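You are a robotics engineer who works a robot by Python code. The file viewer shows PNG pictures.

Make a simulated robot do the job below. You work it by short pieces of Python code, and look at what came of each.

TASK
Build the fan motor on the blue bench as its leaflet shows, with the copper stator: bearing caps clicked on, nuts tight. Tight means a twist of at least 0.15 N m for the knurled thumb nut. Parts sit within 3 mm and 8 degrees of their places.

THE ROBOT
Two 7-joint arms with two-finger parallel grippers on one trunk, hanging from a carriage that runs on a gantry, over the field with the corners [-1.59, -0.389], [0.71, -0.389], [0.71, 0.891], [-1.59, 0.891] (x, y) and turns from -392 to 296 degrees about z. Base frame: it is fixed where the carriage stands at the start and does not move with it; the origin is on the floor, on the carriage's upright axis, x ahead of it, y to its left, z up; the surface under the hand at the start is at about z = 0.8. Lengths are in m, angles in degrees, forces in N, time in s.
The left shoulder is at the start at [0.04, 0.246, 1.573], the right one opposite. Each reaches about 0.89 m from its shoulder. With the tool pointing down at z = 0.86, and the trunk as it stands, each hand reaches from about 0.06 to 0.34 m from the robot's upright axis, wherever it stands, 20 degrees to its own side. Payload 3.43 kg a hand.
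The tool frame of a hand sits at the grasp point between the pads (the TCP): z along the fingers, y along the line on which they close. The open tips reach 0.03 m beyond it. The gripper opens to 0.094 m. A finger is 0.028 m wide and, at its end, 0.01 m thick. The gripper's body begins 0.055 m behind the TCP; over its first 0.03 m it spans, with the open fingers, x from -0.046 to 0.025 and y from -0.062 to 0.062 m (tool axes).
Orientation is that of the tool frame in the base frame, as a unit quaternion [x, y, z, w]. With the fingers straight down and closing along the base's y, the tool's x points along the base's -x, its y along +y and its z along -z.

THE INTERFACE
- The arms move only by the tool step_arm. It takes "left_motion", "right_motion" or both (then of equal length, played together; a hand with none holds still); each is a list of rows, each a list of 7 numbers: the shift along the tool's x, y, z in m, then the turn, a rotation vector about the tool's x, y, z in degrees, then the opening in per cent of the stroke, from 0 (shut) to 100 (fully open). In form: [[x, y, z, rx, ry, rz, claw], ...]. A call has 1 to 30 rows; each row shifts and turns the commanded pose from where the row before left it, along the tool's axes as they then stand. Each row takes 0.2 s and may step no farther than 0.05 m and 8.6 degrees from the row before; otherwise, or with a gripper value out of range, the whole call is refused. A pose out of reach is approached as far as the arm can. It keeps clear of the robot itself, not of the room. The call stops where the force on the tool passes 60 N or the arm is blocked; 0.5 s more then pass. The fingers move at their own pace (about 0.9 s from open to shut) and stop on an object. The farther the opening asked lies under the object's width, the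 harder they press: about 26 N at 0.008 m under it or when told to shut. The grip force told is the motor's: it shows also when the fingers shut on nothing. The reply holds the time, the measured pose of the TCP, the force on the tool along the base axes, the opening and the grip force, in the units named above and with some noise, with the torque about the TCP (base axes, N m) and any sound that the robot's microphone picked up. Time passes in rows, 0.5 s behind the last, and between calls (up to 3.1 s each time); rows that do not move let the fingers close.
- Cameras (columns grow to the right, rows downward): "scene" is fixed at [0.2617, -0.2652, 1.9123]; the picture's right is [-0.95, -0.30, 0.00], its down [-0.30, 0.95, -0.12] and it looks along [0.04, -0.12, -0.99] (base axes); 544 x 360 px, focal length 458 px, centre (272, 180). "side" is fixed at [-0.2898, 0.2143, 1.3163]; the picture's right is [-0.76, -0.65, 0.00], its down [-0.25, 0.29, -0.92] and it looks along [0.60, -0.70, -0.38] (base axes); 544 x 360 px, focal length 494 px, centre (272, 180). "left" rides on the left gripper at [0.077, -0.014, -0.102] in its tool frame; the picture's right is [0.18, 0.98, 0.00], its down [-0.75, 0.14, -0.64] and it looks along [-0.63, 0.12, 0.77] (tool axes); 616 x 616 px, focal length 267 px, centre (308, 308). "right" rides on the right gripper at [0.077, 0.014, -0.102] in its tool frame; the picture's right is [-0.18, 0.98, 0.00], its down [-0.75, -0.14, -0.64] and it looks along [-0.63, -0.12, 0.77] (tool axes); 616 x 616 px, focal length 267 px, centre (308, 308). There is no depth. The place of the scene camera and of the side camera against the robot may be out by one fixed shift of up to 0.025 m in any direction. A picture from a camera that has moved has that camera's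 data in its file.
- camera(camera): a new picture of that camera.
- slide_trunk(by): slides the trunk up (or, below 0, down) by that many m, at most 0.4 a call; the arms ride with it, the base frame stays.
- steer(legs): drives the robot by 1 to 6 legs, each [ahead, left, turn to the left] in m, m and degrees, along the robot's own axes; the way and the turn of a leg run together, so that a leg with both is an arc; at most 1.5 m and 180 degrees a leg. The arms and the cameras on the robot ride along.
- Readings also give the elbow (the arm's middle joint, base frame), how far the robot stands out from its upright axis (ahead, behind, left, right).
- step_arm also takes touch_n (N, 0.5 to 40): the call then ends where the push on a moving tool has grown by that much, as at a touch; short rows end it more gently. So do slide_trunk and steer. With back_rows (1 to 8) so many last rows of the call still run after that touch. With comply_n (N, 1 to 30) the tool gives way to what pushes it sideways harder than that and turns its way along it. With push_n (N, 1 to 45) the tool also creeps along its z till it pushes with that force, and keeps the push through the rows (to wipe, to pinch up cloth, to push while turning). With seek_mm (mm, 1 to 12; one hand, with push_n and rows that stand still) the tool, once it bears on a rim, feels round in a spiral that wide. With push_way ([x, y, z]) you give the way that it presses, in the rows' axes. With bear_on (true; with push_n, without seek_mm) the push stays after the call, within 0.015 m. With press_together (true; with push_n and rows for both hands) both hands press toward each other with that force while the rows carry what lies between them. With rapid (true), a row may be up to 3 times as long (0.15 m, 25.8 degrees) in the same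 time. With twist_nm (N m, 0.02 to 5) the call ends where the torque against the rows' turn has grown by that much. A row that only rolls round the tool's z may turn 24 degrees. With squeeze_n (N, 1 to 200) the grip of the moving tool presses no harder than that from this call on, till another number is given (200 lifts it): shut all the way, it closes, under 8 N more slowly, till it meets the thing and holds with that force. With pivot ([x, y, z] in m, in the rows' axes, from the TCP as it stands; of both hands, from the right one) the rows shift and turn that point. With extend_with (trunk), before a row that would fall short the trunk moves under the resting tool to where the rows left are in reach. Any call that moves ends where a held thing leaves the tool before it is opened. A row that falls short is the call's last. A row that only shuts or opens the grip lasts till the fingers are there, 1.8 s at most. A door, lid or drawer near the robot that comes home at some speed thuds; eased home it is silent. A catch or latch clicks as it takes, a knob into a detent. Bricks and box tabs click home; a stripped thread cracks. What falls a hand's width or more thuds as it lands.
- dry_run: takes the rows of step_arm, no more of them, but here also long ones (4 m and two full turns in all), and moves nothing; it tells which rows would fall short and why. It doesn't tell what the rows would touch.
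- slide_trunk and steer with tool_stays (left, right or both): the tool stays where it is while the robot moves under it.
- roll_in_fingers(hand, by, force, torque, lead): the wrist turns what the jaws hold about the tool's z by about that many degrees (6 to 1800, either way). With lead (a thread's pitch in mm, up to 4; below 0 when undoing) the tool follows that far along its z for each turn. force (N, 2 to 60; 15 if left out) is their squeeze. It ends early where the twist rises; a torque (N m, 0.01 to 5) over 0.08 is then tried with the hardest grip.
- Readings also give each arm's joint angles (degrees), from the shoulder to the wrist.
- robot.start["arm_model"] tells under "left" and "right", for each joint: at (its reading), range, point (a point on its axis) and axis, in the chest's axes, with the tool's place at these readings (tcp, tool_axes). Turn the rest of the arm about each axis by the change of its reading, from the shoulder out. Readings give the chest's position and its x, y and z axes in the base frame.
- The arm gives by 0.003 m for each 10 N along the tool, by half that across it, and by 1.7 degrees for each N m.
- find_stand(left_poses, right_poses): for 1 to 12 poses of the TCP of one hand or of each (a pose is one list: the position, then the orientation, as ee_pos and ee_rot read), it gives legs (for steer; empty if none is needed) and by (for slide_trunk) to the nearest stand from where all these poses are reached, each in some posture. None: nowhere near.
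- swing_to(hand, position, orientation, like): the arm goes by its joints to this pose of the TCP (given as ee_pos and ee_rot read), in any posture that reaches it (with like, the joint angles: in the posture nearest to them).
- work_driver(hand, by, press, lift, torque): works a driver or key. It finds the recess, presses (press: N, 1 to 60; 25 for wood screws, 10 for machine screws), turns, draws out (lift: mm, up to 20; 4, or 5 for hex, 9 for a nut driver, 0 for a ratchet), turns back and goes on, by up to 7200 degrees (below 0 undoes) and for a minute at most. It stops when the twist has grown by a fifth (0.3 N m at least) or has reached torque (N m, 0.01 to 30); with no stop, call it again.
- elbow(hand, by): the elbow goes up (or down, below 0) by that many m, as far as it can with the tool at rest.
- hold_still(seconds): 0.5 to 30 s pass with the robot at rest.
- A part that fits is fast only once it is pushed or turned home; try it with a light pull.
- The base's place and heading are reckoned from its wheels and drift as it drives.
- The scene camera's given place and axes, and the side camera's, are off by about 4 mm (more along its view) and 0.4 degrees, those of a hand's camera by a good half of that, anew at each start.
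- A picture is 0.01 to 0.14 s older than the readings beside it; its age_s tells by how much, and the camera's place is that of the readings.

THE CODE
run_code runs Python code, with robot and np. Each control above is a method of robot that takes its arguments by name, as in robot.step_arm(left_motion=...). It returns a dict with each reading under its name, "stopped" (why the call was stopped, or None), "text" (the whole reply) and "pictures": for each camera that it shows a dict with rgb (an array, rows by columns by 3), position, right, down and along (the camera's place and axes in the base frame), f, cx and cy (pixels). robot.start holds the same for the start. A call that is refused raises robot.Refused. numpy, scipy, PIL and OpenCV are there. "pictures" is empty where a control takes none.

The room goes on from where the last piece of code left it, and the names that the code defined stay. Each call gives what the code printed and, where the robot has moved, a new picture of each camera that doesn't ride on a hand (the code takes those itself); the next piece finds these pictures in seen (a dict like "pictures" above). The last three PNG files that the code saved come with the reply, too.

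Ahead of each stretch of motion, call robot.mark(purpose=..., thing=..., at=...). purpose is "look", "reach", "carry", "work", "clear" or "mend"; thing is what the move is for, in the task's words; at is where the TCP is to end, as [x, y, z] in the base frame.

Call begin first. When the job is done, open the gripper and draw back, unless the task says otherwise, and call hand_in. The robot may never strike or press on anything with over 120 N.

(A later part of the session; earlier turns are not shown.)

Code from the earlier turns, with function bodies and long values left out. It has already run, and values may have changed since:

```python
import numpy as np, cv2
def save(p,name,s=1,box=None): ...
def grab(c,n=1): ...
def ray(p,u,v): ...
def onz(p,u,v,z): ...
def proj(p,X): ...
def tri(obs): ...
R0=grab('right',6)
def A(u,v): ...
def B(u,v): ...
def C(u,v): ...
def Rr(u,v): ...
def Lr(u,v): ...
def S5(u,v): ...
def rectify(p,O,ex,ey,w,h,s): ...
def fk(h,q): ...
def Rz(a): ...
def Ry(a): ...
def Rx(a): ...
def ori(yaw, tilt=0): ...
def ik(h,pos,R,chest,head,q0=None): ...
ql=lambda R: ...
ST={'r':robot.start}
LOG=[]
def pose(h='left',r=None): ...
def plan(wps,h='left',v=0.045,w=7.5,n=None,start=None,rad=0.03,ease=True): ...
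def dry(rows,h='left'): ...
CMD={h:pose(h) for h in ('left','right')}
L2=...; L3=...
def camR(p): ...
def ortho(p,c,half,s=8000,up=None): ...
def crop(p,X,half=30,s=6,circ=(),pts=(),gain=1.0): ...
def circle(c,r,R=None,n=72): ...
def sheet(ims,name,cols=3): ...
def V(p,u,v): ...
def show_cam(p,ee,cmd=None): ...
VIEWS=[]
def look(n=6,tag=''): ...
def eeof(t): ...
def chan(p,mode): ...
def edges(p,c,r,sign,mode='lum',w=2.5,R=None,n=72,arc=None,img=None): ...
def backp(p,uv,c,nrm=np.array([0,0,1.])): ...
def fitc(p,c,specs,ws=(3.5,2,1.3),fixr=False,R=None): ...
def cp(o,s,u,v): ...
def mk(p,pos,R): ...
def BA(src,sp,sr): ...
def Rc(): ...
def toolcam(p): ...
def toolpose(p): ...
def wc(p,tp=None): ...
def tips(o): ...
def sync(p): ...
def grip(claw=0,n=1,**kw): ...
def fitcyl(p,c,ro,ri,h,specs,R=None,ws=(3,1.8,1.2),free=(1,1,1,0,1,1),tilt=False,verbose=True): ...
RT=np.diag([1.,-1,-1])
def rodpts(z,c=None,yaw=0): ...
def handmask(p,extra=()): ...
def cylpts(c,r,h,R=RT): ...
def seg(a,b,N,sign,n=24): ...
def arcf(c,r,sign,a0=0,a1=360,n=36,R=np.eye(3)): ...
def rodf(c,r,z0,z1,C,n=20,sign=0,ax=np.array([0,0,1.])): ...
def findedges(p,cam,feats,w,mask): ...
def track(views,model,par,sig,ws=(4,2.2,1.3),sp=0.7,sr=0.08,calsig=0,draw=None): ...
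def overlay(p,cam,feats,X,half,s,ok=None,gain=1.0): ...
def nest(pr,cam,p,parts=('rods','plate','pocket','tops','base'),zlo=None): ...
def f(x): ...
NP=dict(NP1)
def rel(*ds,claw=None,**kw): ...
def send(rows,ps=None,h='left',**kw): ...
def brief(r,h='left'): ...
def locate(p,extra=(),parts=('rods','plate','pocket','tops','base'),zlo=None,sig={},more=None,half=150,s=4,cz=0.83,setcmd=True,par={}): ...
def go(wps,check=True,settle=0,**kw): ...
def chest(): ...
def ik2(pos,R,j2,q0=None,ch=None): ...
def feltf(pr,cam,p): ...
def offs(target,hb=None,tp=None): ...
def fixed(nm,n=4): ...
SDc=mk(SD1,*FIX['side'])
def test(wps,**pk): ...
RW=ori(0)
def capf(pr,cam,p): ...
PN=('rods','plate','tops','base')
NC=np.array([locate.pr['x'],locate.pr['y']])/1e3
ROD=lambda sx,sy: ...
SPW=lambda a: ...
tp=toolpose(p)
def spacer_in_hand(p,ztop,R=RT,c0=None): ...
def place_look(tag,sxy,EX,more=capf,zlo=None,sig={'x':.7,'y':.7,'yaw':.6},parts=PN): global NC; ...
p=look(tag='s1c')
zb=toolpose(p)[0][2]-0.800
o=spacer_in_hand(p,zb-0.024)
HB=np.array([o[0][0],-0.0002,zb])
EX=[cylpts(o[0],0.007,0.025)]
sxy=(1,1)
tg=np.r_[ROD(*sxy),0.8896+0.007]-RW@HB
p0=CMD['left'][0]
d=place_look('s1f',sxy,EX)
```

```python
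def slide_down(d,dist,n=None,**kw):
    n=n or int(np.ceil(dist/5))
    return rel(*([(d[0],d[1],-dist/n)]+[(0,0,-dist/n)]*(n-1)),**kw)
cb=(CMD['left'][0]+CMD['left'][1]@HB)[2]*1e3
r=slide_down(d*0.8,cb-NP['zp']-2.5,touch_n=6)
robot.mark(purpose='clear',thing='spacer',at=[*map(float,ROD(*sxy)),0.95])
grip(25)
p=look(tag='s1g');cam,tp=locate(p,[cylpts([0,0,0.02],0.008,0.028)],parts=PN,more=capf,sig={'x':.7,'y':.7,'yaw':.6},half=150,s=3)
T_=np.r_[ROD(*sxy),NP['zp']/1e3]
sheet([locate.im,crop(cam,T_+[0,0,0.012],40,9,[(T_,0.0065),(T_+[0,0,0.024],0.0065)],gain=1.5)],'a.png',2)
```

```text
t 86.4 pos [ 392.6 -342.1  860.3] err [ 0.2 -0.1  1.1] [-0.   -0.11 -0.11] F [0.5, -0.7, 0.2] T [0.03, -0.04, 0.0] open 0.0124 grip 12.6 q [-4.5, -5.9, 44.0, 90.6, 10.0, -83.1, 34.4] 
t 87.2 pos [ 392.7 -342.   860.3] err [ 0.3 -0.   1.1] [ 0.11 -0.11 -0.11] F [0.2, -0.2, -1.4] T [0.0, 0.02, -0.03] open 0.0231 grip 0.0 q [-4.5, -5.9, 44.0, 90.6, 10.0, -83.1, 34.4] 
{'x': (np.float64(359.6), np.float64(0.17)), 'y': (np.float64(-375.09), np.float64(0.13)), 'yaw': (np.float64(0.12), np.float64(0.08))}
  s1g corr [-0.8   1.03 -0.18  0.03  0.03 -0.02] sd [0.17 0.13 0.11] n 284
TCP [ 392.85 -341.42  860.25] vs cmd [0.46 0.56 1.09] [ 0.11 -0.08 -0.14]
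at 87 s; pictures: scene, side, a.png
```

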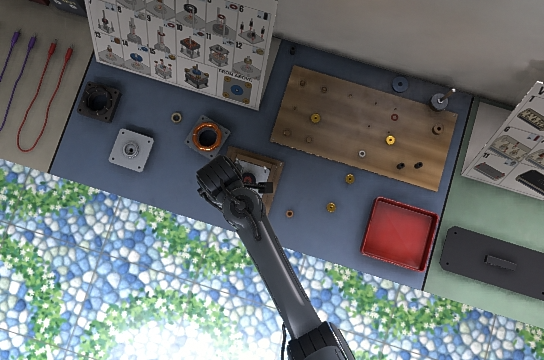

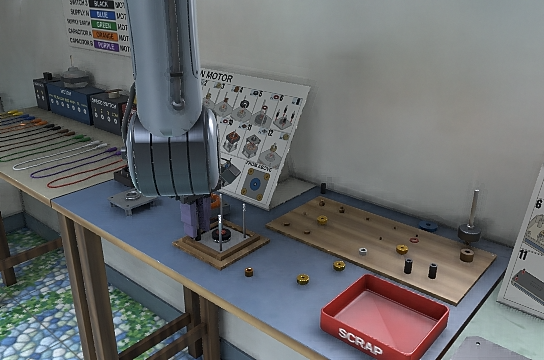

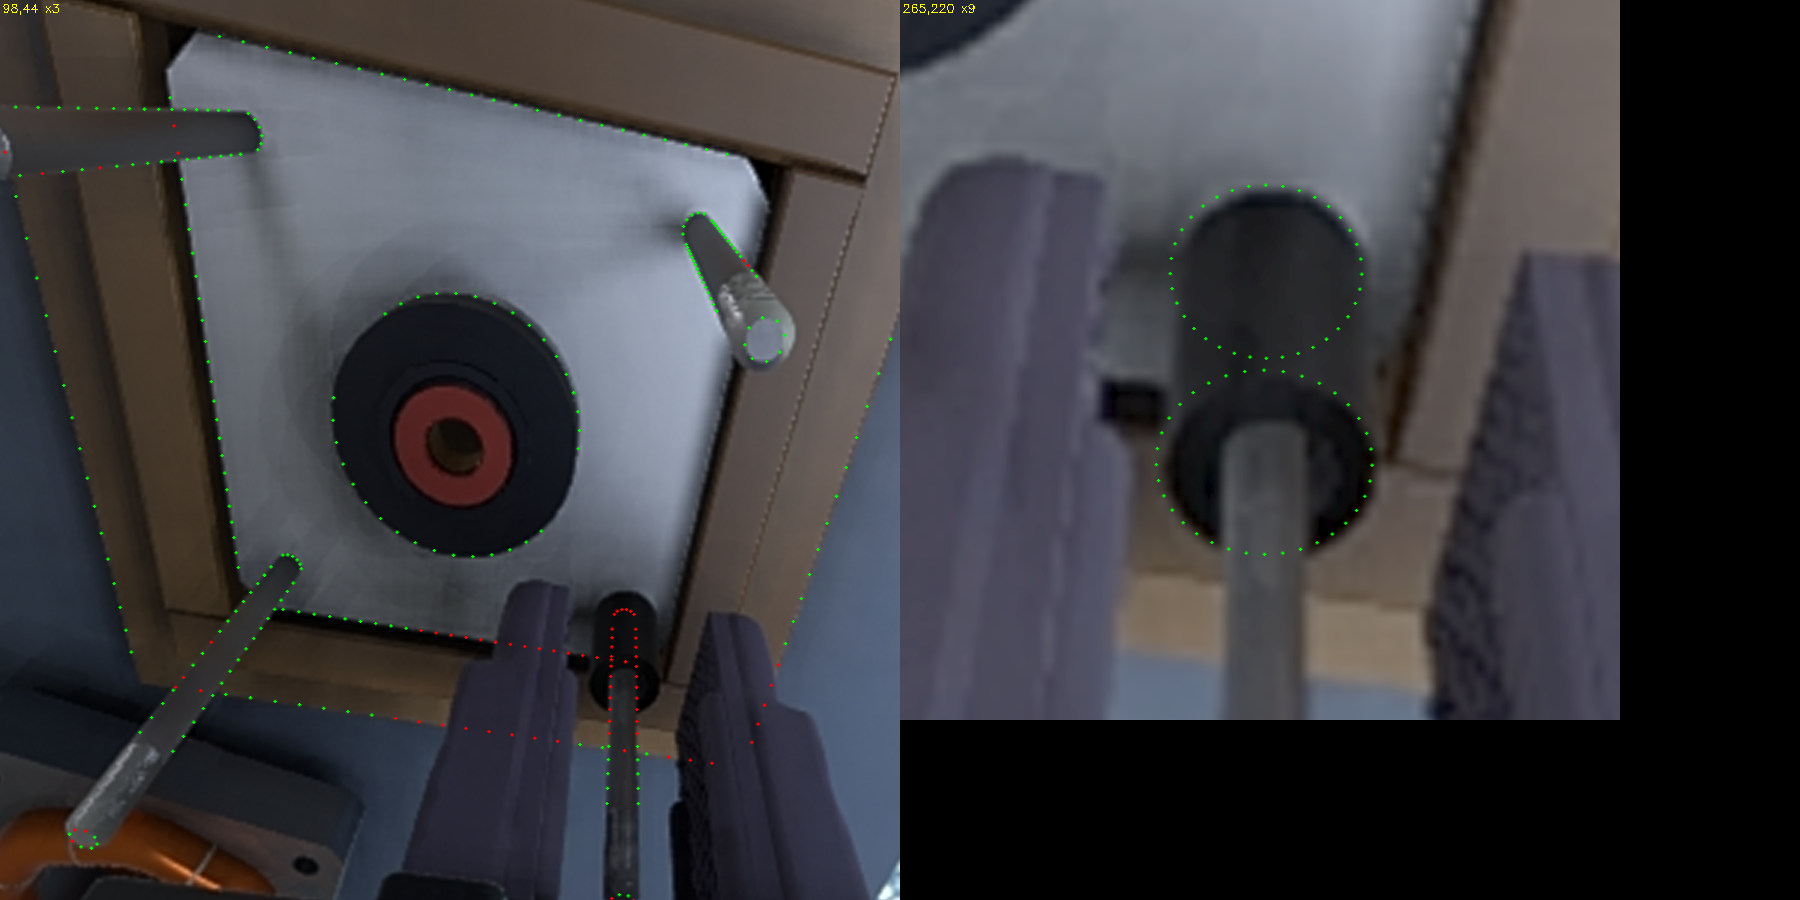

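```python
def camaz(cam,c): return np.degrees(np.arctan2(*(cam['position']-np.array(c))[1::-1]))
def reach_spacer(s,zt,tag,R):
    p0=CMD['left'][0]
    robot.mark(purpose='reach',thing='spacer',at=[*map(float,s),zt+0.019])
    go([([p0[0],p0[1],0.95],None,26),([*s,0.95],R,26),([*s,zt+0.045],R,26)],v=0.047,rad=0.025)
    p=look(tag=tag);cam=wc(p);tp=toolpose(p)
    o=fitcyl(cam,[*s,zt],0.0065,0.003,0.024,[(a,b,'r',*c) for a,b,_,*c in SPW(camaz(cam,[*s,zt]))],free=(1,1,0,1,1,1),ws=(5,3,1.5))
    sheet([crop(cam,o[0],36,8,o[4],gain=1.4),p['rgb']],'a.png',2)
    CMD['left']=(tp[0],CMD['left'][1]);return o
o=reach_spacer(np.array([0.0231,-0.5162]),0.832,'s2a',RW)
```

```text
t 90.6 pos [  25.1 -513.8  876.7] err [ 2.   2.4 -0.3] [0.11 0.   0.11] F [-0.9, -0.3, -0.1] T [0.0, 0.01, 0.0] open 0.0244 grip 0.1 q [6.1, -4.0, -18.7, 77.4, 17.5, -84.3, 90.5] 
cyl c [  24.83 -517.04  832.  ] OD 13.2 ID 5.95 h 23.7 tilt [0. 0.] res px 0.18 [32, 32, 67]
at 91 s; pictures: scene, side, a.png
```

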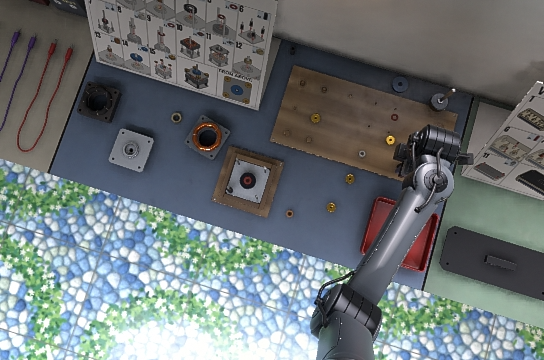

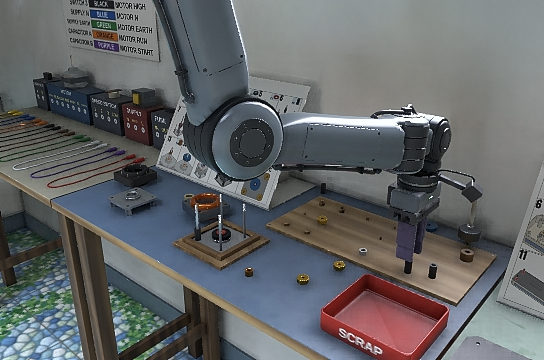

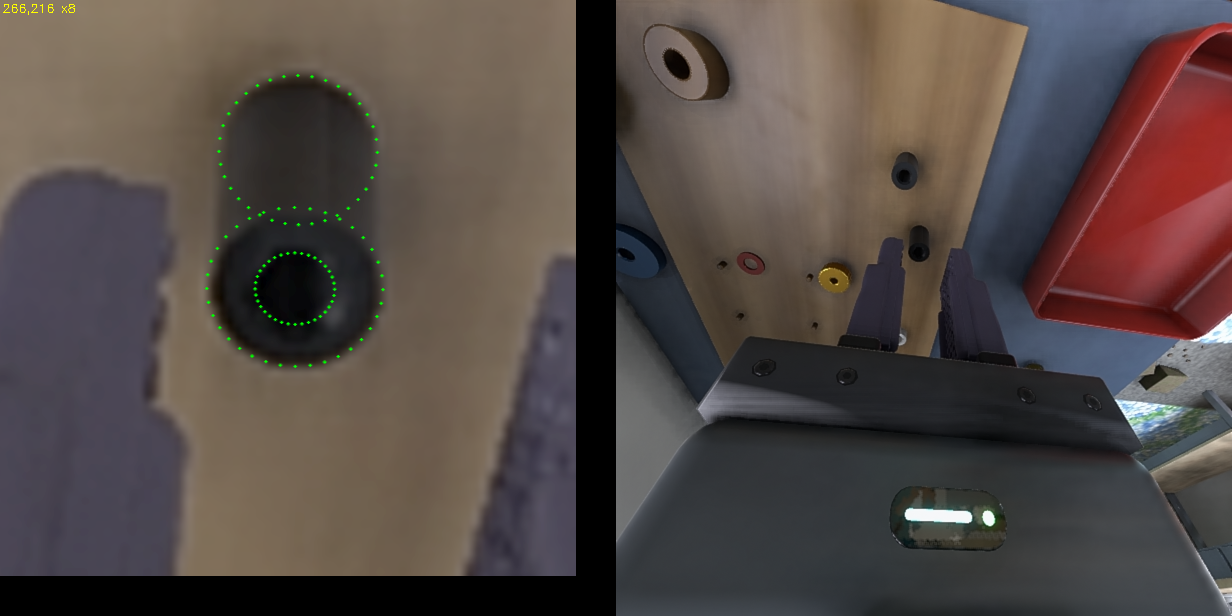

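```python
def take_spacer(o,zs,sxy,tag,R):
    global HB,EX
    go([([o[0][0],o[0][1],zs+0.043],R,26)],v=0.02)
    grip(0)
    p=look(tag=tag);zb=toolpose(p)[0][2]-zs
    c0=toolpose(p)[1].T@(np.array([o[0][0],o[0][1],zs+0.024])-toolpose(p)[0]);c0[1]=-0.0002
    oo=fitcyl(toolcam(p),c0,0.0065,0.003,0.024,[('to',1,'lum',[(140,220)]),('bo',1,'lum',[(290,70)])],RT,free=(1,1,0,0,0,1),ws=(4,2,1.3))
    HB=np.array([oo[0][0],-0.0002,zb]);print('HB',np.round(HB*1e3,2));EX=[cylpts(oo[0],0.007,0.025)]
    assert 0.011<ST['r']['left_opening']<0.0135
    tg=np.r_[ROD(*sxy),0.8896+0.008]-R@HB;p0=CMD['left'][0]
    robot.mark(purpose='carry',thing='spacer',at=[*map(float,tg[:2]),0.857])
    go([([p0[0],p0[1],0.958],R),([tg[0],tg[1],0.958],R),(tg,R)],v=0.045,rad=0.05)
    return place_look(tag+'h',sxy,EX,zlo=0.84)
sxy=(1,-1);d=take_spacer(o,0.808,sxy,'s2b',RW)
r=rel((d[0]*0.45,d[1]*0.45,(d[2]+3)*0.55),(d[0]*0.3,d[1]*0.3,(d[2]+3)*0.45))
d=place_look('s2c',sxy,EX,zlo=0.84)
```

```text
t 91.6 pos [  22.7 -519.3  852.6] err [-2.1 -2.3  1.6] [0.11 0.   0.  ] F [-0.5, -0.4, -0.9] T [0.0, -0.04, 0.01] open 0.0244 grip 0.0 q [7.6, -5.4, -17.2, 71.4, 16.7, -80.0, 90.2] 
t 92.8 pos [  22.7 -519.3  852.5] err [-2.1 -2.3  1.5] [0. 0. 0.] F [1.0, -0.2, 2.5] T [-0.03, -0.03, 0.01] open 0.0119 grip 14.4 q [7.5, -5.5, -17.2, 71.5, 16.7, -79.9, 90.2] 
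cyl c [-1.28 -0.33 20.2 ] OD 13.0 ID 6.0 h 24.74 tilt [0. 0.] res px 0.1 [10, 27]
HB [-1.28 -0.2  44.2 ]
t 96.1 pos [ 390.1 -411.2  942. ] err [-1.2 -3.2  0.2] [0. 0. 0.] F [0.3, 0.0, -0.1] T [-0.02, -0.03, 0.02] open 0.0119 grip 14.3 q [-0.8, 0.6, 35.1, 96.3, 8.5, -96.1, 45.3] 
{'x': (np.float64(359.06), np.float64(0.12)), 'y': (np.float64(-375.23), np.float64(0.15)), 'yaw': (np.float64(0.03), np.float64(0.09))}
  s2bh corr [-0.69  0.19  0.09  0.02 -0.    0.  ] sd [0.17 0.19 0.23] n 343
TCP [ 389.42 -411.4   942.16] vs cmd [-1.83 -3.35  0.35] [ 0.09  0.08 -0.01]
to go [ 1.44  3.32 -8.31]
t 96.8 pos [ 390.4 -407.3  935.4] err [-0.1  1.6 -1.4] [0.11 0.11 0.  ] F [0.2, 0.5, -0.2] T [0.01, 0.0, -0.01] open 0.0119 grip 14.3 q [-0.9, 0.3, 35.6, 95.7, 8.4, -95.3, 44.9] 
{'x': (np.float64(359.17), np.float64(0.13)), 'y': (np.float64(-375.25), np.float64(0.15)), 'yaw': (np.float64(0.0), np.float64(0.08))}
  s2c corr [-0.63 -0.31  0.    0.01 -0.01  0.02] sd [0.17 0.18 0.22] n 343
TCP [ 389.93 -408.72  936.26] vs cmd [-0.57  0.19 -0.58] [ 0.09  0.16 -0.02]
to go [ 1.09  0.6  -2.42]
at 97 s; pictures: scene, side, a.png
```

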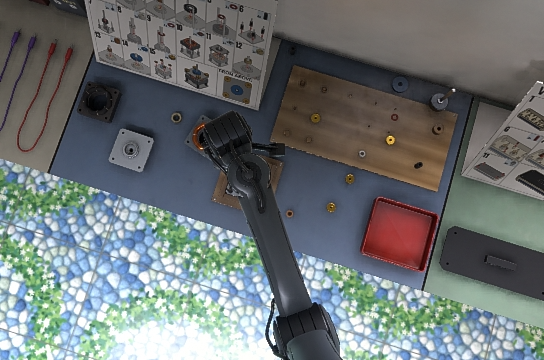

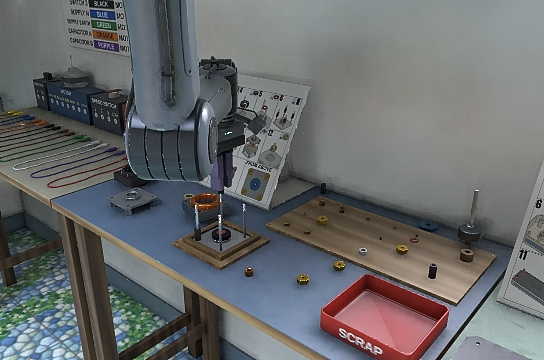

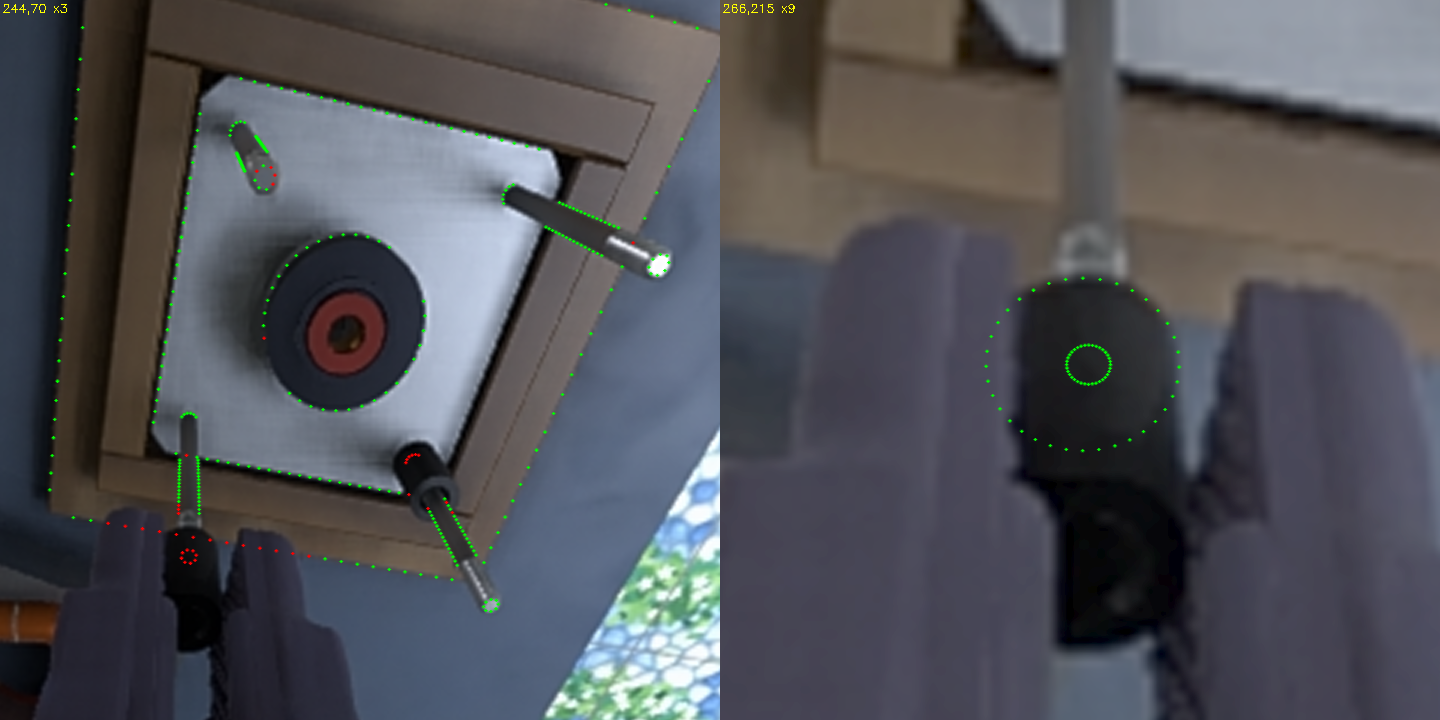

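```python
def thread(d,zseat,gap=2.5,touch=5):
    cb=(CMD['left'][0]+CMD['left'][1]@HB)[2]*1e3;dist=cb-zseat-gap
    ds=[(d[0]*0.95,d[1]*0.95,-0.5),(0,0,-1.5),(0,0,-2),(0,0,-2),(0,0,-3)];rest=dist-9;n=int(np.ceil(rest/5))
    ds+=[(0,0,-rest/n)]*n
    return rel(*ds,touch_n=touch)
r=thread(d,NP['zp'])
if not r['stopped']:
    robot.mark(purpose='clear',thing='spacer',at=[*map(float,ROD(*sxy)),0.95]);grip(25)
p=look(tag='s2d');cam,tp=locate(p,[cylpts([0,0,0.02],0.008,0.028)],parts=PN,more=capf,sig={'x':.7,'y':.7,'yaw':.6},zlo=0.84)
T_=np.r_[ROD(*sxy),NP['zp']/1e3]
sheet([crop(cam,T_+[0,0,0.012],40,7,[(T_,0.0065),(T_+[0,0,0.024],0.0065)],gain=1.5)],'a.png',1)
```

```text
t 101.1 pos [ 391.9 -406.8  860.3] err [0.9 1.4 0.8] [-0.11 -0.   -0.  ] F [1.1, -2.0, 0.9] T [-0.06, 0.01, 0.0] open 0.0119 grip 14.0 q [1.1, -0.4, 37.8, 82.3, 7.8, -82.9, 43.3] 
t 102.1 pos [ 391.5 -405.2  859.8] err [0.5 3.  0.3] [0. 0. 0.] F [0.0, 0.2, 0.2] T [0.02, -0.02, 0.01] open 0.0228 grip 0.1 q [1.1, -0.5, 37.8, 82.3, 7.8, -82.8, 43.3] 
{'x': (np.float64(358.97), np.float64(0.08)), 'y': (np.float64(-375.12), np.float64(0.12)), 'yaw': (np.float64(0.03), np.float64(0.07))}
  s2d corr [-1.1  -0.61  0.03  0.02  0.03  0.01] sd [0.09 0.12 0.11] n 299
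TCP [ 390.82 -406.26  859.81] vs cmd [-0.15  1.89  0.33] [-0.05  0.07  0.03]
at 102 s; pictures: scene, side, a.png
```

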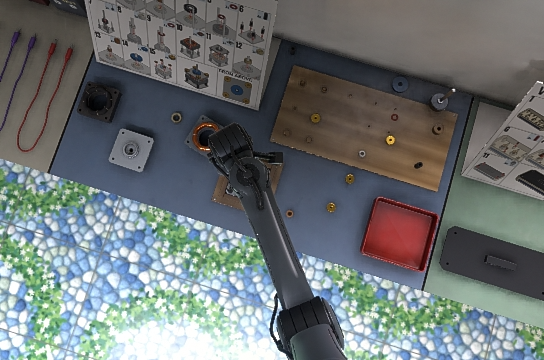

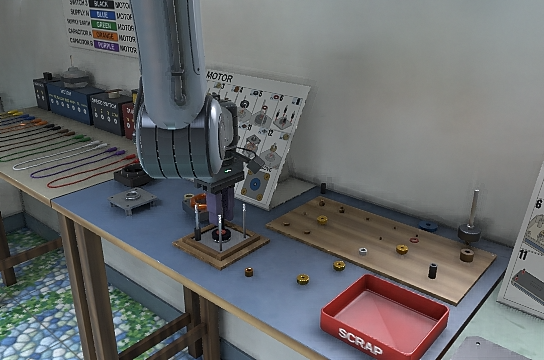

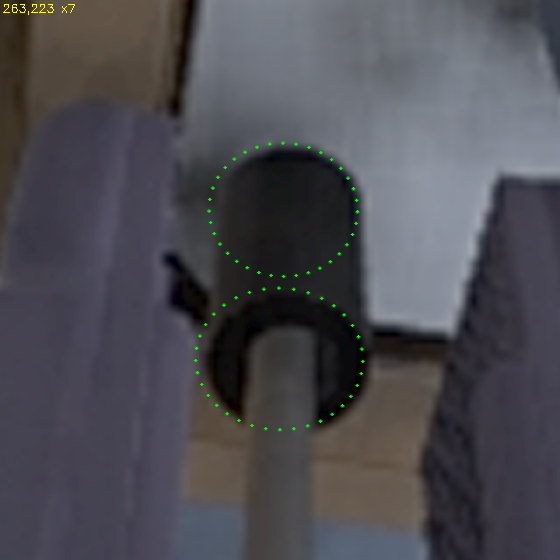

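```python
s3=np.array([-0.0165,-0.530])
o=reach_spacer(s3,0.832,'s3a',RW)
# landing errors partly undo themselves on the next move: correct only part of them
CMD['left']=(0.5*CMD['left'][0]+0.5*np.r_[s3,0.877],CMD['left'][1])
assert abs(o[1]-0.0065)<0.0005 and np.linalg.norm(o[0][:2]-s3)<0.004
sxy=(-1,-1);d=take_spacer(o,0.808,sxy,'s3b',RW)
r=rel((d[0]*0.5,d[1]*0.5,(d[2]+3)*0.55),(d[0]*0.3,d[1]*0.3,(d[2]+3)*0.45))
d=place_look('s3c',sxy,EX,zlo=0.84)
```

```text
t 105.4 pos [ -13.9 -533.6  878.8] err [ 2.6 -3.6  1.8] [-0.   -0.23  0.11] F [0.3, 0.8, -0.1] T [-0.02, 0.03, 0.02] open 0.0239 grip 0.0 q [10.6, -6.4, -22.4, 71.5, 17.8, -83.4, 94.3] 
cyl c [ -16.04 -531.95  832.  ] OD 13.33 ID 5.99 h 23.04 tilt [0. 0.] res px 0.12 [32, 32, 69]
t 106.5 pos [ -17.  -531.5  850.6] err [-1.   0.5 -0.4] [-0.11 -0.11  0.11] F [0.7, 0.4, 0.4] T [-0.01, 0.02, -0.03] open 0.0239 grip 0.1 q [11.4, -8.0, -20.7, 65.3, 17.0, -78.2, 94.1] 
t 108.1 pos [ -17.2 -531.7  850.9] err [-1.2  0.3 -0.1] [-0.11 -0.11  0.11] F [0.6, -0.2, -0.4] T [0.0, -0.01, -0.01] open 0.0124 grip 12.2 q [11.4, -8.0, -20.7, 65.3, 17.0, -78.2, 94.1] 
cyl c [-0.61 -0.28 18.96] OD 13.0 ID 6.0 h 24.63 tilt [0. 0.] res px 0.07 [11, 25]
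HB [-0.61 -0.2  42.96]
t 111.2 pos [ 322.8 -408.9  937.7] err [-2.8 -0.8 -2.9] [0.23 0.11 0.  ] F [0.7, 0.2, 1.2] T [-0.02, 0.02, -0.02] open 0.0122 grip 12.0 q [-7.0, -2.0, 25.6, 102.8, 12.2, -95.9, 51.1] 
{'x': (np.float64(358.35), np.float64(0.18)), 'y': (np.float64(-375.23), np.float64(0.23)), 'yaw': (np.float64(0.25), np.float64(0.22))}
  s3bh corr [-1.79  0.72  0.35  0.02  0.04 -0.01] sd [0.2  0.22 0.39] n 183
TCP [ 321.8  -407.82  938.46] vs cmd [-3.77  0.23 -2.11] [0.18 0.17 0.05]
to go [ 3.22 -0.49 -5.85]
t 111.9 pos [ 327.1 -408.1  934.9] err [ 2.7  0.1 -0.7] [0.23 0.11 0.  ] F [0.7, 0.0, 0.9] T [0.0, 0.0, 0.0] open 0.0122 grip 11.8 q [-6.6, -2.0, 26.3, 102.1, 12.0, -95.5, 50.5] 
{'x': (np.float64(358.32), np.float64(0.17)), 'y': (np.float64(-375.2), np.float64(0.22)), 'yaw': (np.float64(0.21), np.float64(0.21))}
  s3c corr [-1.85  0.07  0.3   0.01  0.04  0.01] sd [0.19 0.22 0.36] n 188
TCP [ 325.59 -408.02  936.09] vs cmd [1.22 0.2  0.49] [ 0.22  0.15 -0.  ]
to go [-0.65 -0.27 -3.49]
at 112 s; pictures: scene, side, a.png
```

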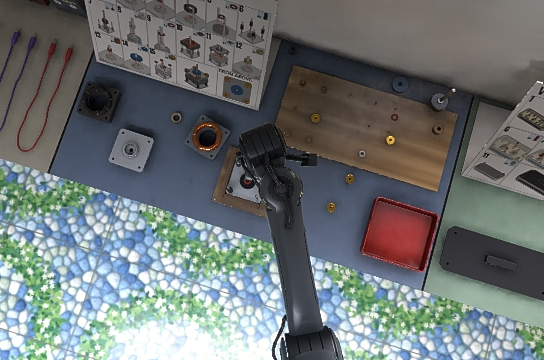

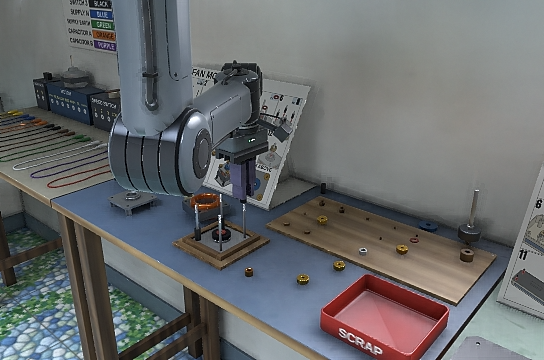

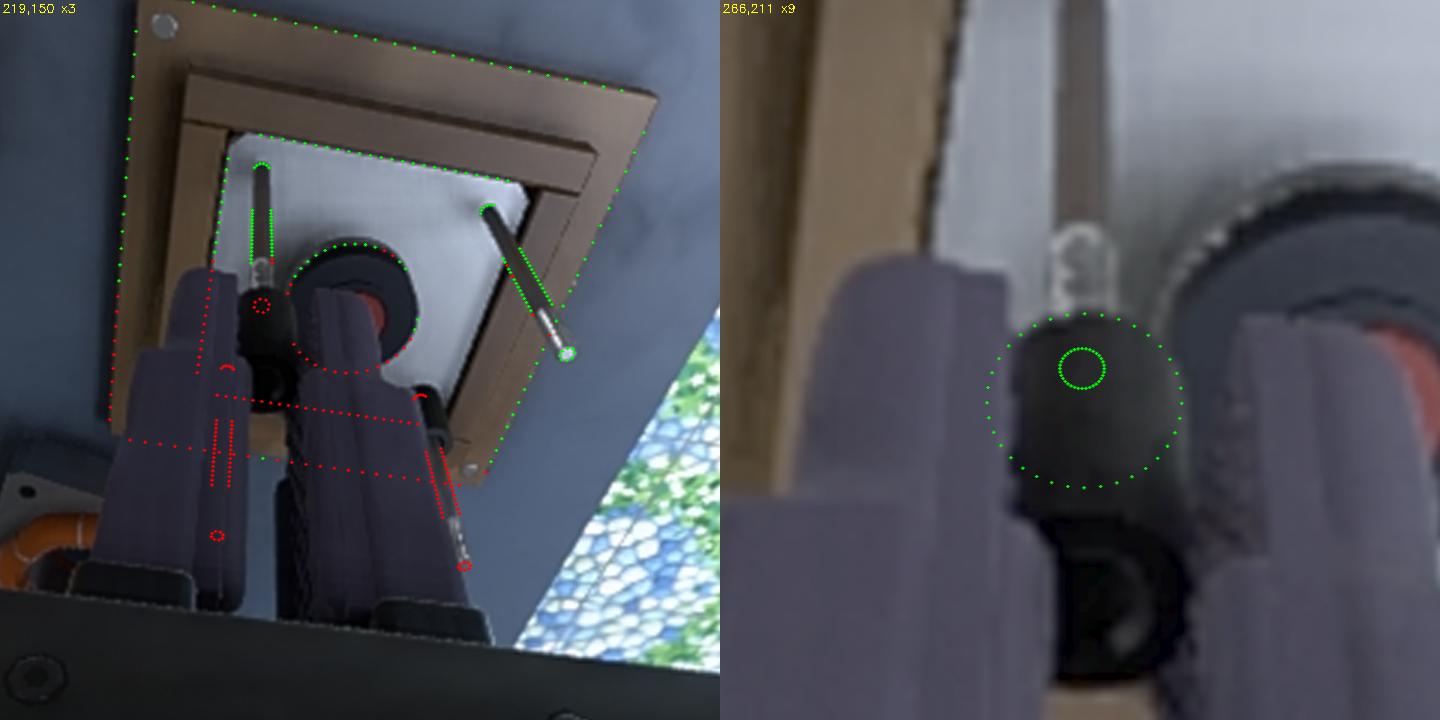

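```python
r=thread(d,NP['zp'])
if not r['stopped']:
    robot.mark(purpose='clear',thing='spacer',at=[*map(float,ROD(*sxy)),0.95]);grip(25)
p=look(tag='s3d');cam,tp=locate(p,[cylpts([0,0,0.02],0.008,0.028)],parts=PN,more=capf,sig={'x':.7,'y':.7,'yaw':.6},zlo=0.84)
T_=np.r_[ROD(*sxy),NP['zp']/1e3]
k1=[q for q in VIEWS if q['tag']=='k1'][0];ck=wc(k1)
o4=fitcyl(ck,[0.3516,-0.7173,0.824],0.0065,0.003,0.024,SPW(camaz(ck,[0.3516,-0.7173,0.824])),free=(1,1,0,1,0,1))
sheet([crop(cam,T_+[0,0,0.012],40,7,[(T_,0.0065),(T_+[0,0,0.024],0.0065)],gain=1.5),crop(ck,o4[0],70,4,o4[4],gain=1.6)],'a.png',2)
print('leaflet base corner',np.round(onz(ck,507,300,0.801),4),np.round(onz(ck,612,212,0.801),4))
```

```text
t 113.6 pos [ 325.9 -408.9  930.8] err [0. 0. 0.] [0.23 0.11 0.  ] F [-0.1, 0.3, 0.2] T [0.0, 0.02, -0.02] open 0.0122 grip 11.6 q [-6.3, -2.1, 26.3, 101.1, 12.1, -94.7, 50.4] STOP
   > stopped in row 6 (left hand): the force on the tool changed by as much as was asked; the commanded pose now lies on the row's line, as far along as the tool got
{'x': (np.float64(358.44), np.float64(0.16)), 'y': (np.float64(-375.57), np.float64(0.22)), 'yaw': (np.float64(0.37), np.float64(0.2))}
  s3d corr [-1.3   0.44 -0.    0.    0.03  0.01] sd [0.19 0.21 0.36] n 181
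TCP [ 325.75 -408.83  931.08] vs cmd [-0.15  0.07  0.28] [ 0.16  0.14 -0.02]
cyl c [ 352.46 -717.33  824.  ] OD 13.36 ID 6.0 h 23.98 tilt [0. 0.] res px 0.22 [19, 32, 72]
leaflet base corner [ 0.395  -0.7433  0.801 ] [ 0.3913 -0.6641  0.801 ]
at 114 s; pictures: scene, side, a.png
```

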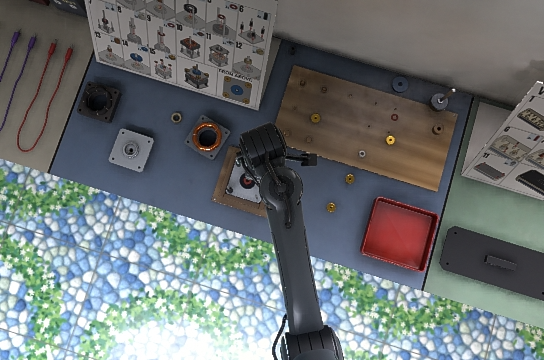

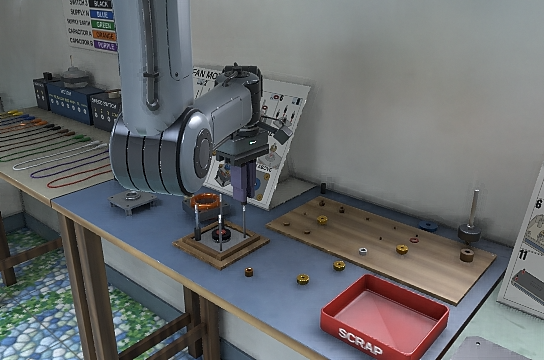

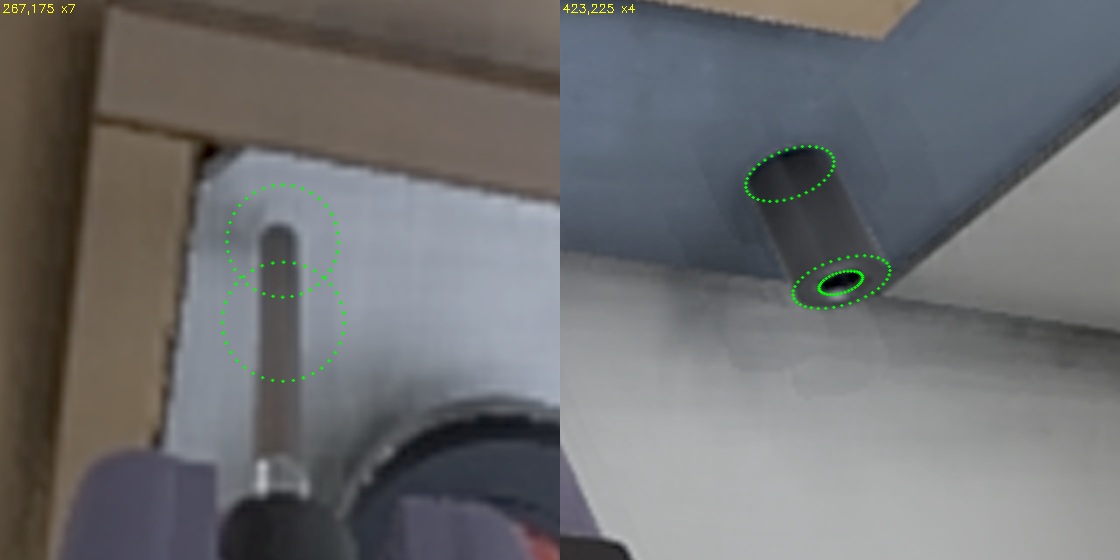

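```python
oo=fitcyl(toolcam(p),[-0.0006,-0.0002,0.01896],0.0065,0.003,0.024,[('to',1,'lum',[(140,220)]),('bo',1,'lum',[(290,70)])],RT,free=(1,1,0,0,0,1),ws=(4,2,1.3))
d=place_look('s3e',sxy,EX,zlo=0.84)
```

```text
cyl c [-0.69  0.07 18.96] OD 13.0 ID 6.0 h 25.1 tilt [0. 0.] res px 0.11 [11, 18]
{'x': (np.float64(358.44), np.float64(0.16)), 'y': (np.float64(-375.58), np.float64(0.22)), 'yaw': (np.float64(0.38), np.float64(0.2))}
  s3e corr [-1.3   0.43 -0.02  0.    0.02  0.01] sd [0.19 0.21 0.36] n 187
TCP [ 325.75 -408.83  931.07] vs cmd [ 0.   -0.01 -0.02] [ 0.16  0.14 -0.02]
to go [-0.6   0.12  1.54]
at 114 s; pictures: a.png
```

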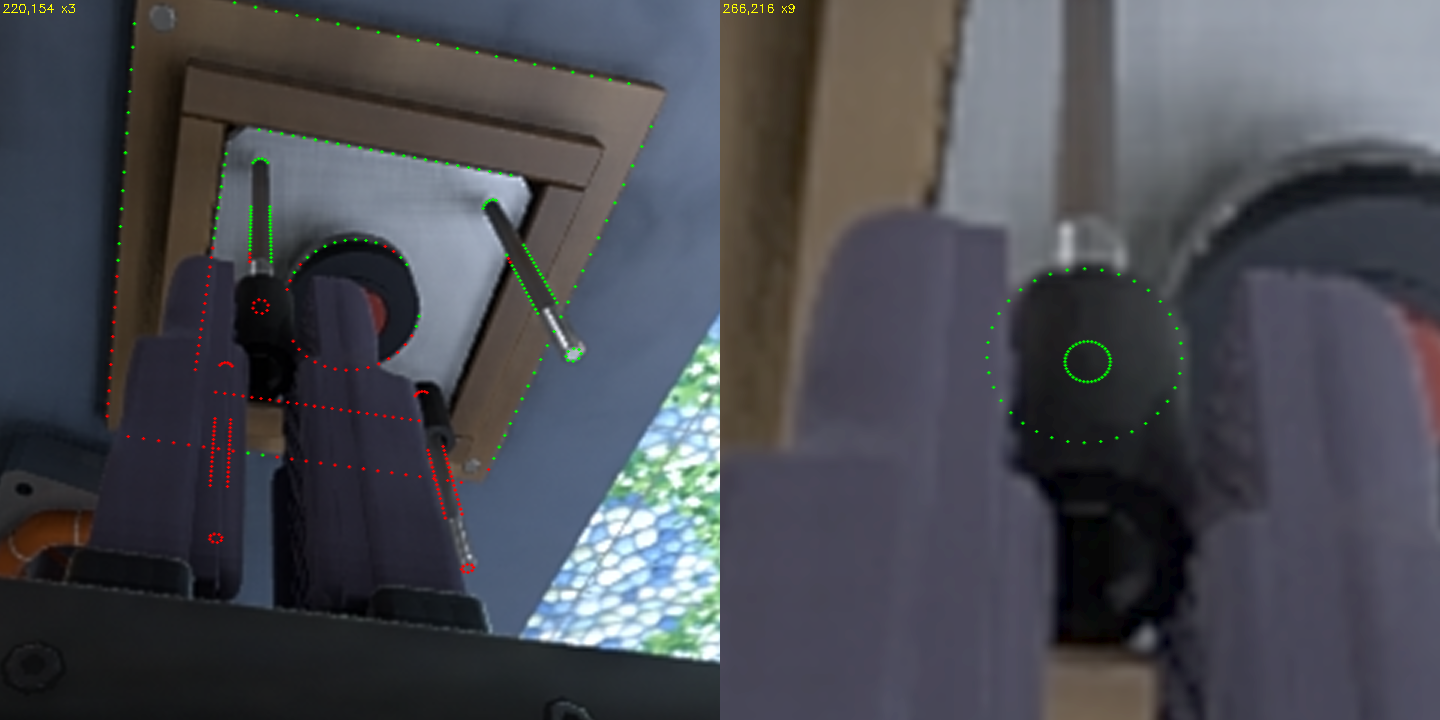

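```python
cb=(CMD['left'][0]+CMD['left'][1]@HB)[2]*1e3;rest=cb-NP['zp']-2.5-6.2;n=int(np.ceil(rest/5))
r=rel((-0.35,0.05,0.8),(-0.35,0.05,0),(0,0,-2),(0,0,-2),(0,0,-3),*[(0,0,-rest/n)]*n,touch_n=5)
if not r['stopped']:
    robot.mark(purpose='clear',thing='spacer',at=[*map(float,ROD(*sxy)),0.95]);grip(25)
p=look(tag='s3f');cam,tp=locate(p,[cylpts([0,0,0.02],0.008,0.028)],parts=PN,more=capf,sig={'x':.7,'y':.7,'yaw':.6},zlo=0.84)
T_=np.r_[ROD(*sxy),NP['zp']/1e3]
sheet([crop(cam,T_+[0,0,0.012],40,7,[(T_,0.0065),(T_+[0,0,0.024],0.0065)],gain=1.5)],'a.png',1)
```

```text
t 117.8 pos [ 326.  -408.3  857.3] err [ 1.   0.4 -0.9] [0.23 0.11 0.  ] F [-0.3, 0.1, 0.2] T [-0.01, 0.0, 0.0] open 0.0122 grip 11.5 q [-3.9, -3.8, 28.9, 88.0, 11.3, -82.8, 48.5] 
t 118.6 pos [ 326.  -408.3  857.5] err [ 1.   0.4 -0.7] [0.23 0.11 0.  ] F [0.2, -0.6, -0.3] T [0.01, 0.01, 0.01] open 0.0232 grip 0.0 q [-3.9, -3.8, 28.9, 88.0, 11.3, -82.7, 48.5] 
{'x': (np.float64(360.19), np.float64(0.2)), 'y': (np.float64(-375.22), np.float64(0.26)), 'yaw': (np.float64(0.06), np.float64(0.27))}
  s3f corr [-0.28  0.38 -0.31  0.   -0.   -0.  ] sd [0.16 0.21 0.3 ] n 128
TCP [ 326.21 -408.94  857.25] vs cmd [ 1.16 -0.21 -0.99] [ 0.16  0.18 -0.01]
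at 119 s; pictures: scene, side, a.png
```

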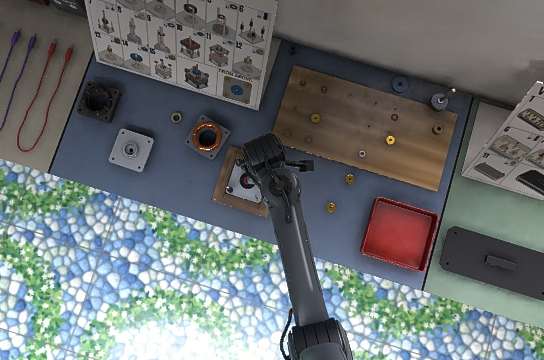

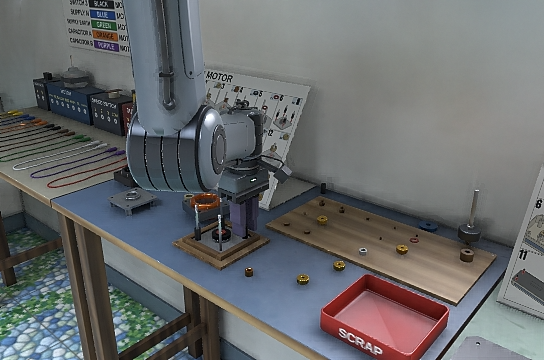

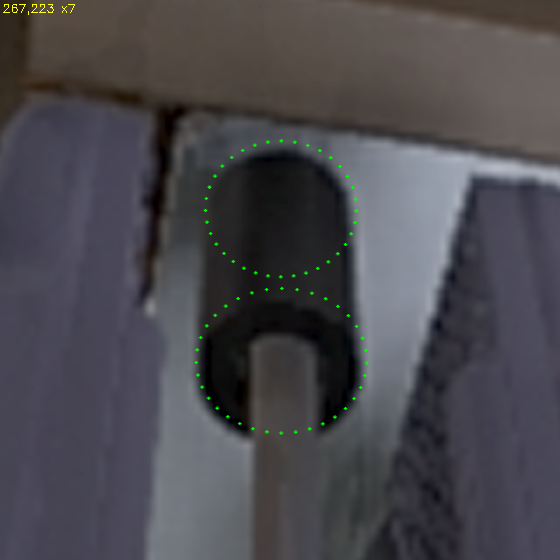

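```python
NP['x'],NP['y'],NP['yaw']=359.5,-375.3,0.1;NC=np.array([NP['x'],NP['y']])/1e3
tcv=toolcam(L3)
for uv in ((197,505),(730,567),(124,614),(790,676),(135,637),(775,683)):
    u,v=cp((0,0),1.5,*uv);print(uv,[np.round(onz(tcv,u,v,z)*1e3,1) for z in (-0.055,-0.065,-0.075)])
SDn=fixed('side',6);SCn=fixed('scene',6)
tp=VIEWS[-1]['tp']
def boxpts(x0,x1,y0,y1,z0,z1): return np.array([[x,y,z] for x in (x0,x1) for y in (y0,y1) for z in (z0,z1)])
def drawbox(a,cam,X,org,s,col):
    q=(proj(cam,X)-org+.5)*s
    for i in range(8):
        for j in range(i+1,8):
            if bin(i^j).count('1')==1: cv2.line(a,tuple(np.int32(q[i])),tuple(np.int32(q[j])),col,1)
ims=[]
for cam in (SDn,SCn):
    cc=tp[0]+tp[1]@[0.02,0,-0.09];a=crop(cam,cc,75,5);org=np.round(proj(cam,cc))-75
    for b,col in ((boxpts(-.046,.025,-.062,.062,-.085,-.055),(0,255,0)),(boxpts(.062,.11,-.034,.006,-.135,-.09),(255,255,0))):
        drawbox(a,cam,tp[0]+b@tp[1].T,org,5,col)
    ims.append(a)
sheet(ims,'a.png',2)
cL2=wc(L2);cL3=wc(L3)
print('leaflet BR',tri([(cL2,*cp((0,0),1.5,698,379)),(cL3,*cp((0,0),1.5,450,431))]))
print('leaflet TR',tri([(SDc,*S5(805,158)[1:]),(mk(R0,R0['position'],camR(R0)),*Rr(123,472)[1:])]))
```

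```text
(197, 505) [array([ 23.5, -47.2, -55. ]), array([ 35.4, -39.7, -65. ]), array([ 47.4, -32.3, -75. ])]
(730, 567) [array([ 23.6,  47.9, -55. ]), array([ 35.5,  34.3, -65. ]), array([ 47.4,  20.6, -75. ])]
(124, 614) [array([-15.1, -70.7, -55. ]), array([  5.4, -58. , -65. ]), array([ 25.9, -45.4, -75. ])]
(790, 676) [array([-18.1,  93.6, -55. ]), array([  3.1,  69.8, -65. ]), array([ 24.2,  46.1, -75. ])]
(135, 637) [array([-25.7, -71.8, -55. ]), array([ -2.9, -58.9, -65. ]), array([ 20., -46., -75.])]
(775, 683) [array([-22.9,  92.7, -55. ]), array([ -0.7,  69.1, -65. ]), array([ 21.5,  45.6, -75. ])]
leaflet BR (array([ 0.38951252, -0.55024136,  0.80523987]), [array([0. , 0.2]), array([-0. , -0.2])])
leaflet TR (array([ 0.38738982, -0.70110855,  1.06513336]), [array([0., 0.]), array([0.1, 0.1])])
at 119 s; pictures: a.png
```

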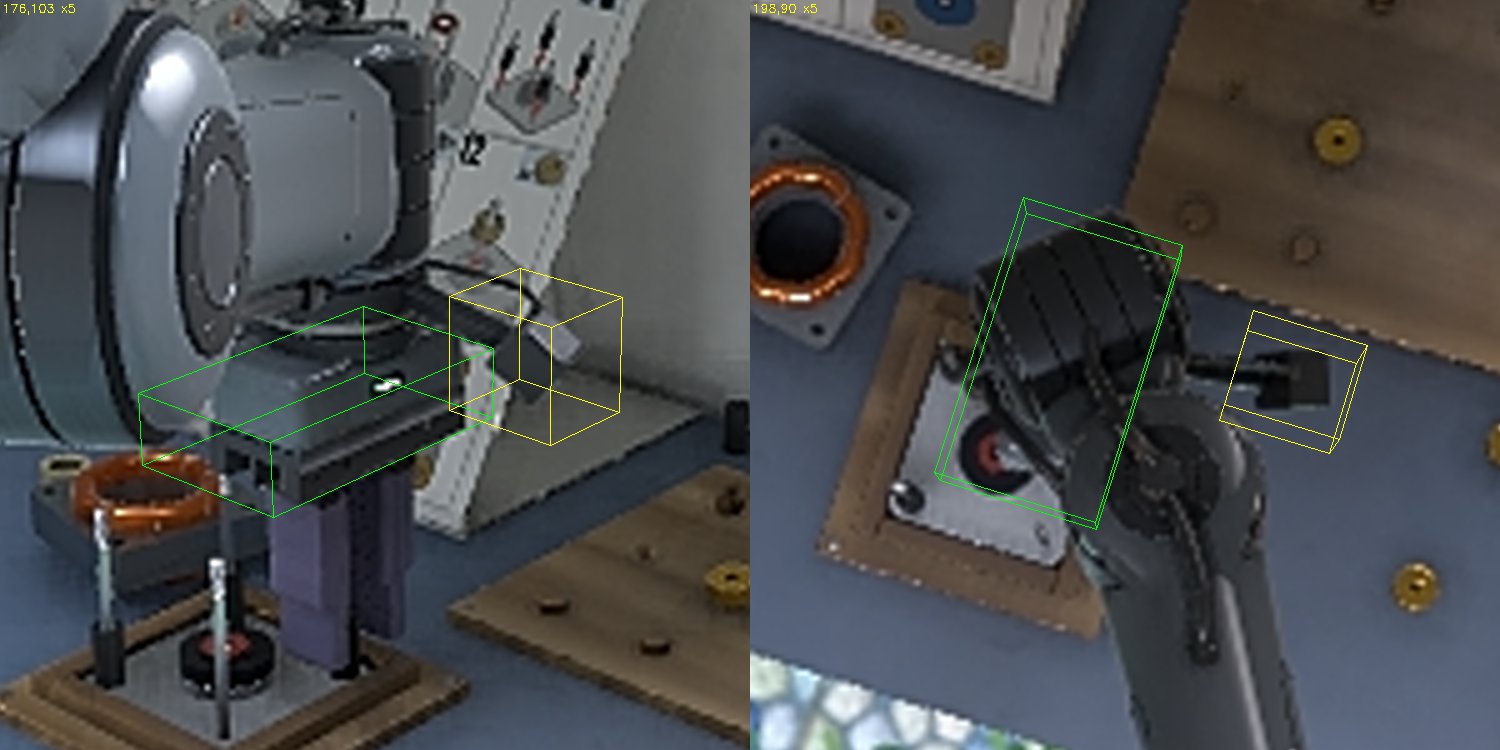

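```python
R4=ori(-50,38);S4=np.array([0.3522,-0.7173])
G4=np.r_[S4,0.817]-R4@np.array([0,0,0.026]);P1=G4-0.05*R4[:,2]+[0,0,0.065];print(G4,P1)
def trunk(by):
    r=robot.slide_trunk(by=by);ST['r']=r;LOG.append(r['text']);CMD['left']=(CMD['left'][0]+[0,0,by],CMD['left'][1]);brief(r);return r
p0=CMD['left'][0]
robot.mark(purpose='reach',thing='spacer',at=[float(x) for x in G4])
go([([p0[0],p0[1],0.955],RW,26),([0.285,-0.53,0.965],ori(-35,22),26),(P1,R4,26)],v=0.045,rad=0.03)
trunk(-0.065)
p=look(tag='s4a');cam=wc(p);tp=toolpose(p);print(np.round(tp[0]*1e3,1))
o=fitcyl(cam,[*S4,0.824],0.0065,0.003,0.024,SPW(camaz(cam,[*S4,0.824])),free=(1,1,0,1,0,1),ws=(5,3,1.5))
sheet([crop(cam,o[0],36,8,o[4],gain=1.4),p['rgb']],'a.png',2)
```

```text
[ 0.34191077 -0.70503777  0.83748828] [ 0.32212379 -0.68145657  0.94188882]
t 121.9 pos [ 322.3 -679.6  944.5] err [0.2 1.9 2.6] [ 0.17 -0.07  0.02] F [0.6, 0.3, 0.5] T [-0.02, 0.0, 0.01] open 0.0232 grip 0.0 q [20.0, 23.2, -21.1, 67.0, 6.7, -57.1, 51.9] 
t 123.2 pos [ 323.2 -680.   879.6] err [1.1 1.5 2.7] [ 0.04 -0.01  0.08] F [-0.2, -0.4, -0.3] T [0.03, 0.0, -0.03] open 0.0232 grip 0.1 q [19.9, 23.4, -21.2, 67.2, 6.4, -57.2, 52.3] 
[ 323.7 -680.2  880.1]
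cyl c [ 355.08 -720.32  824.  ] OD 13.66 ID 6.0 h 24.43 tilt [0. 0.] res px 0.26 [32, 32, 72]
at 123 s; pictures: scene, side, a.png
```

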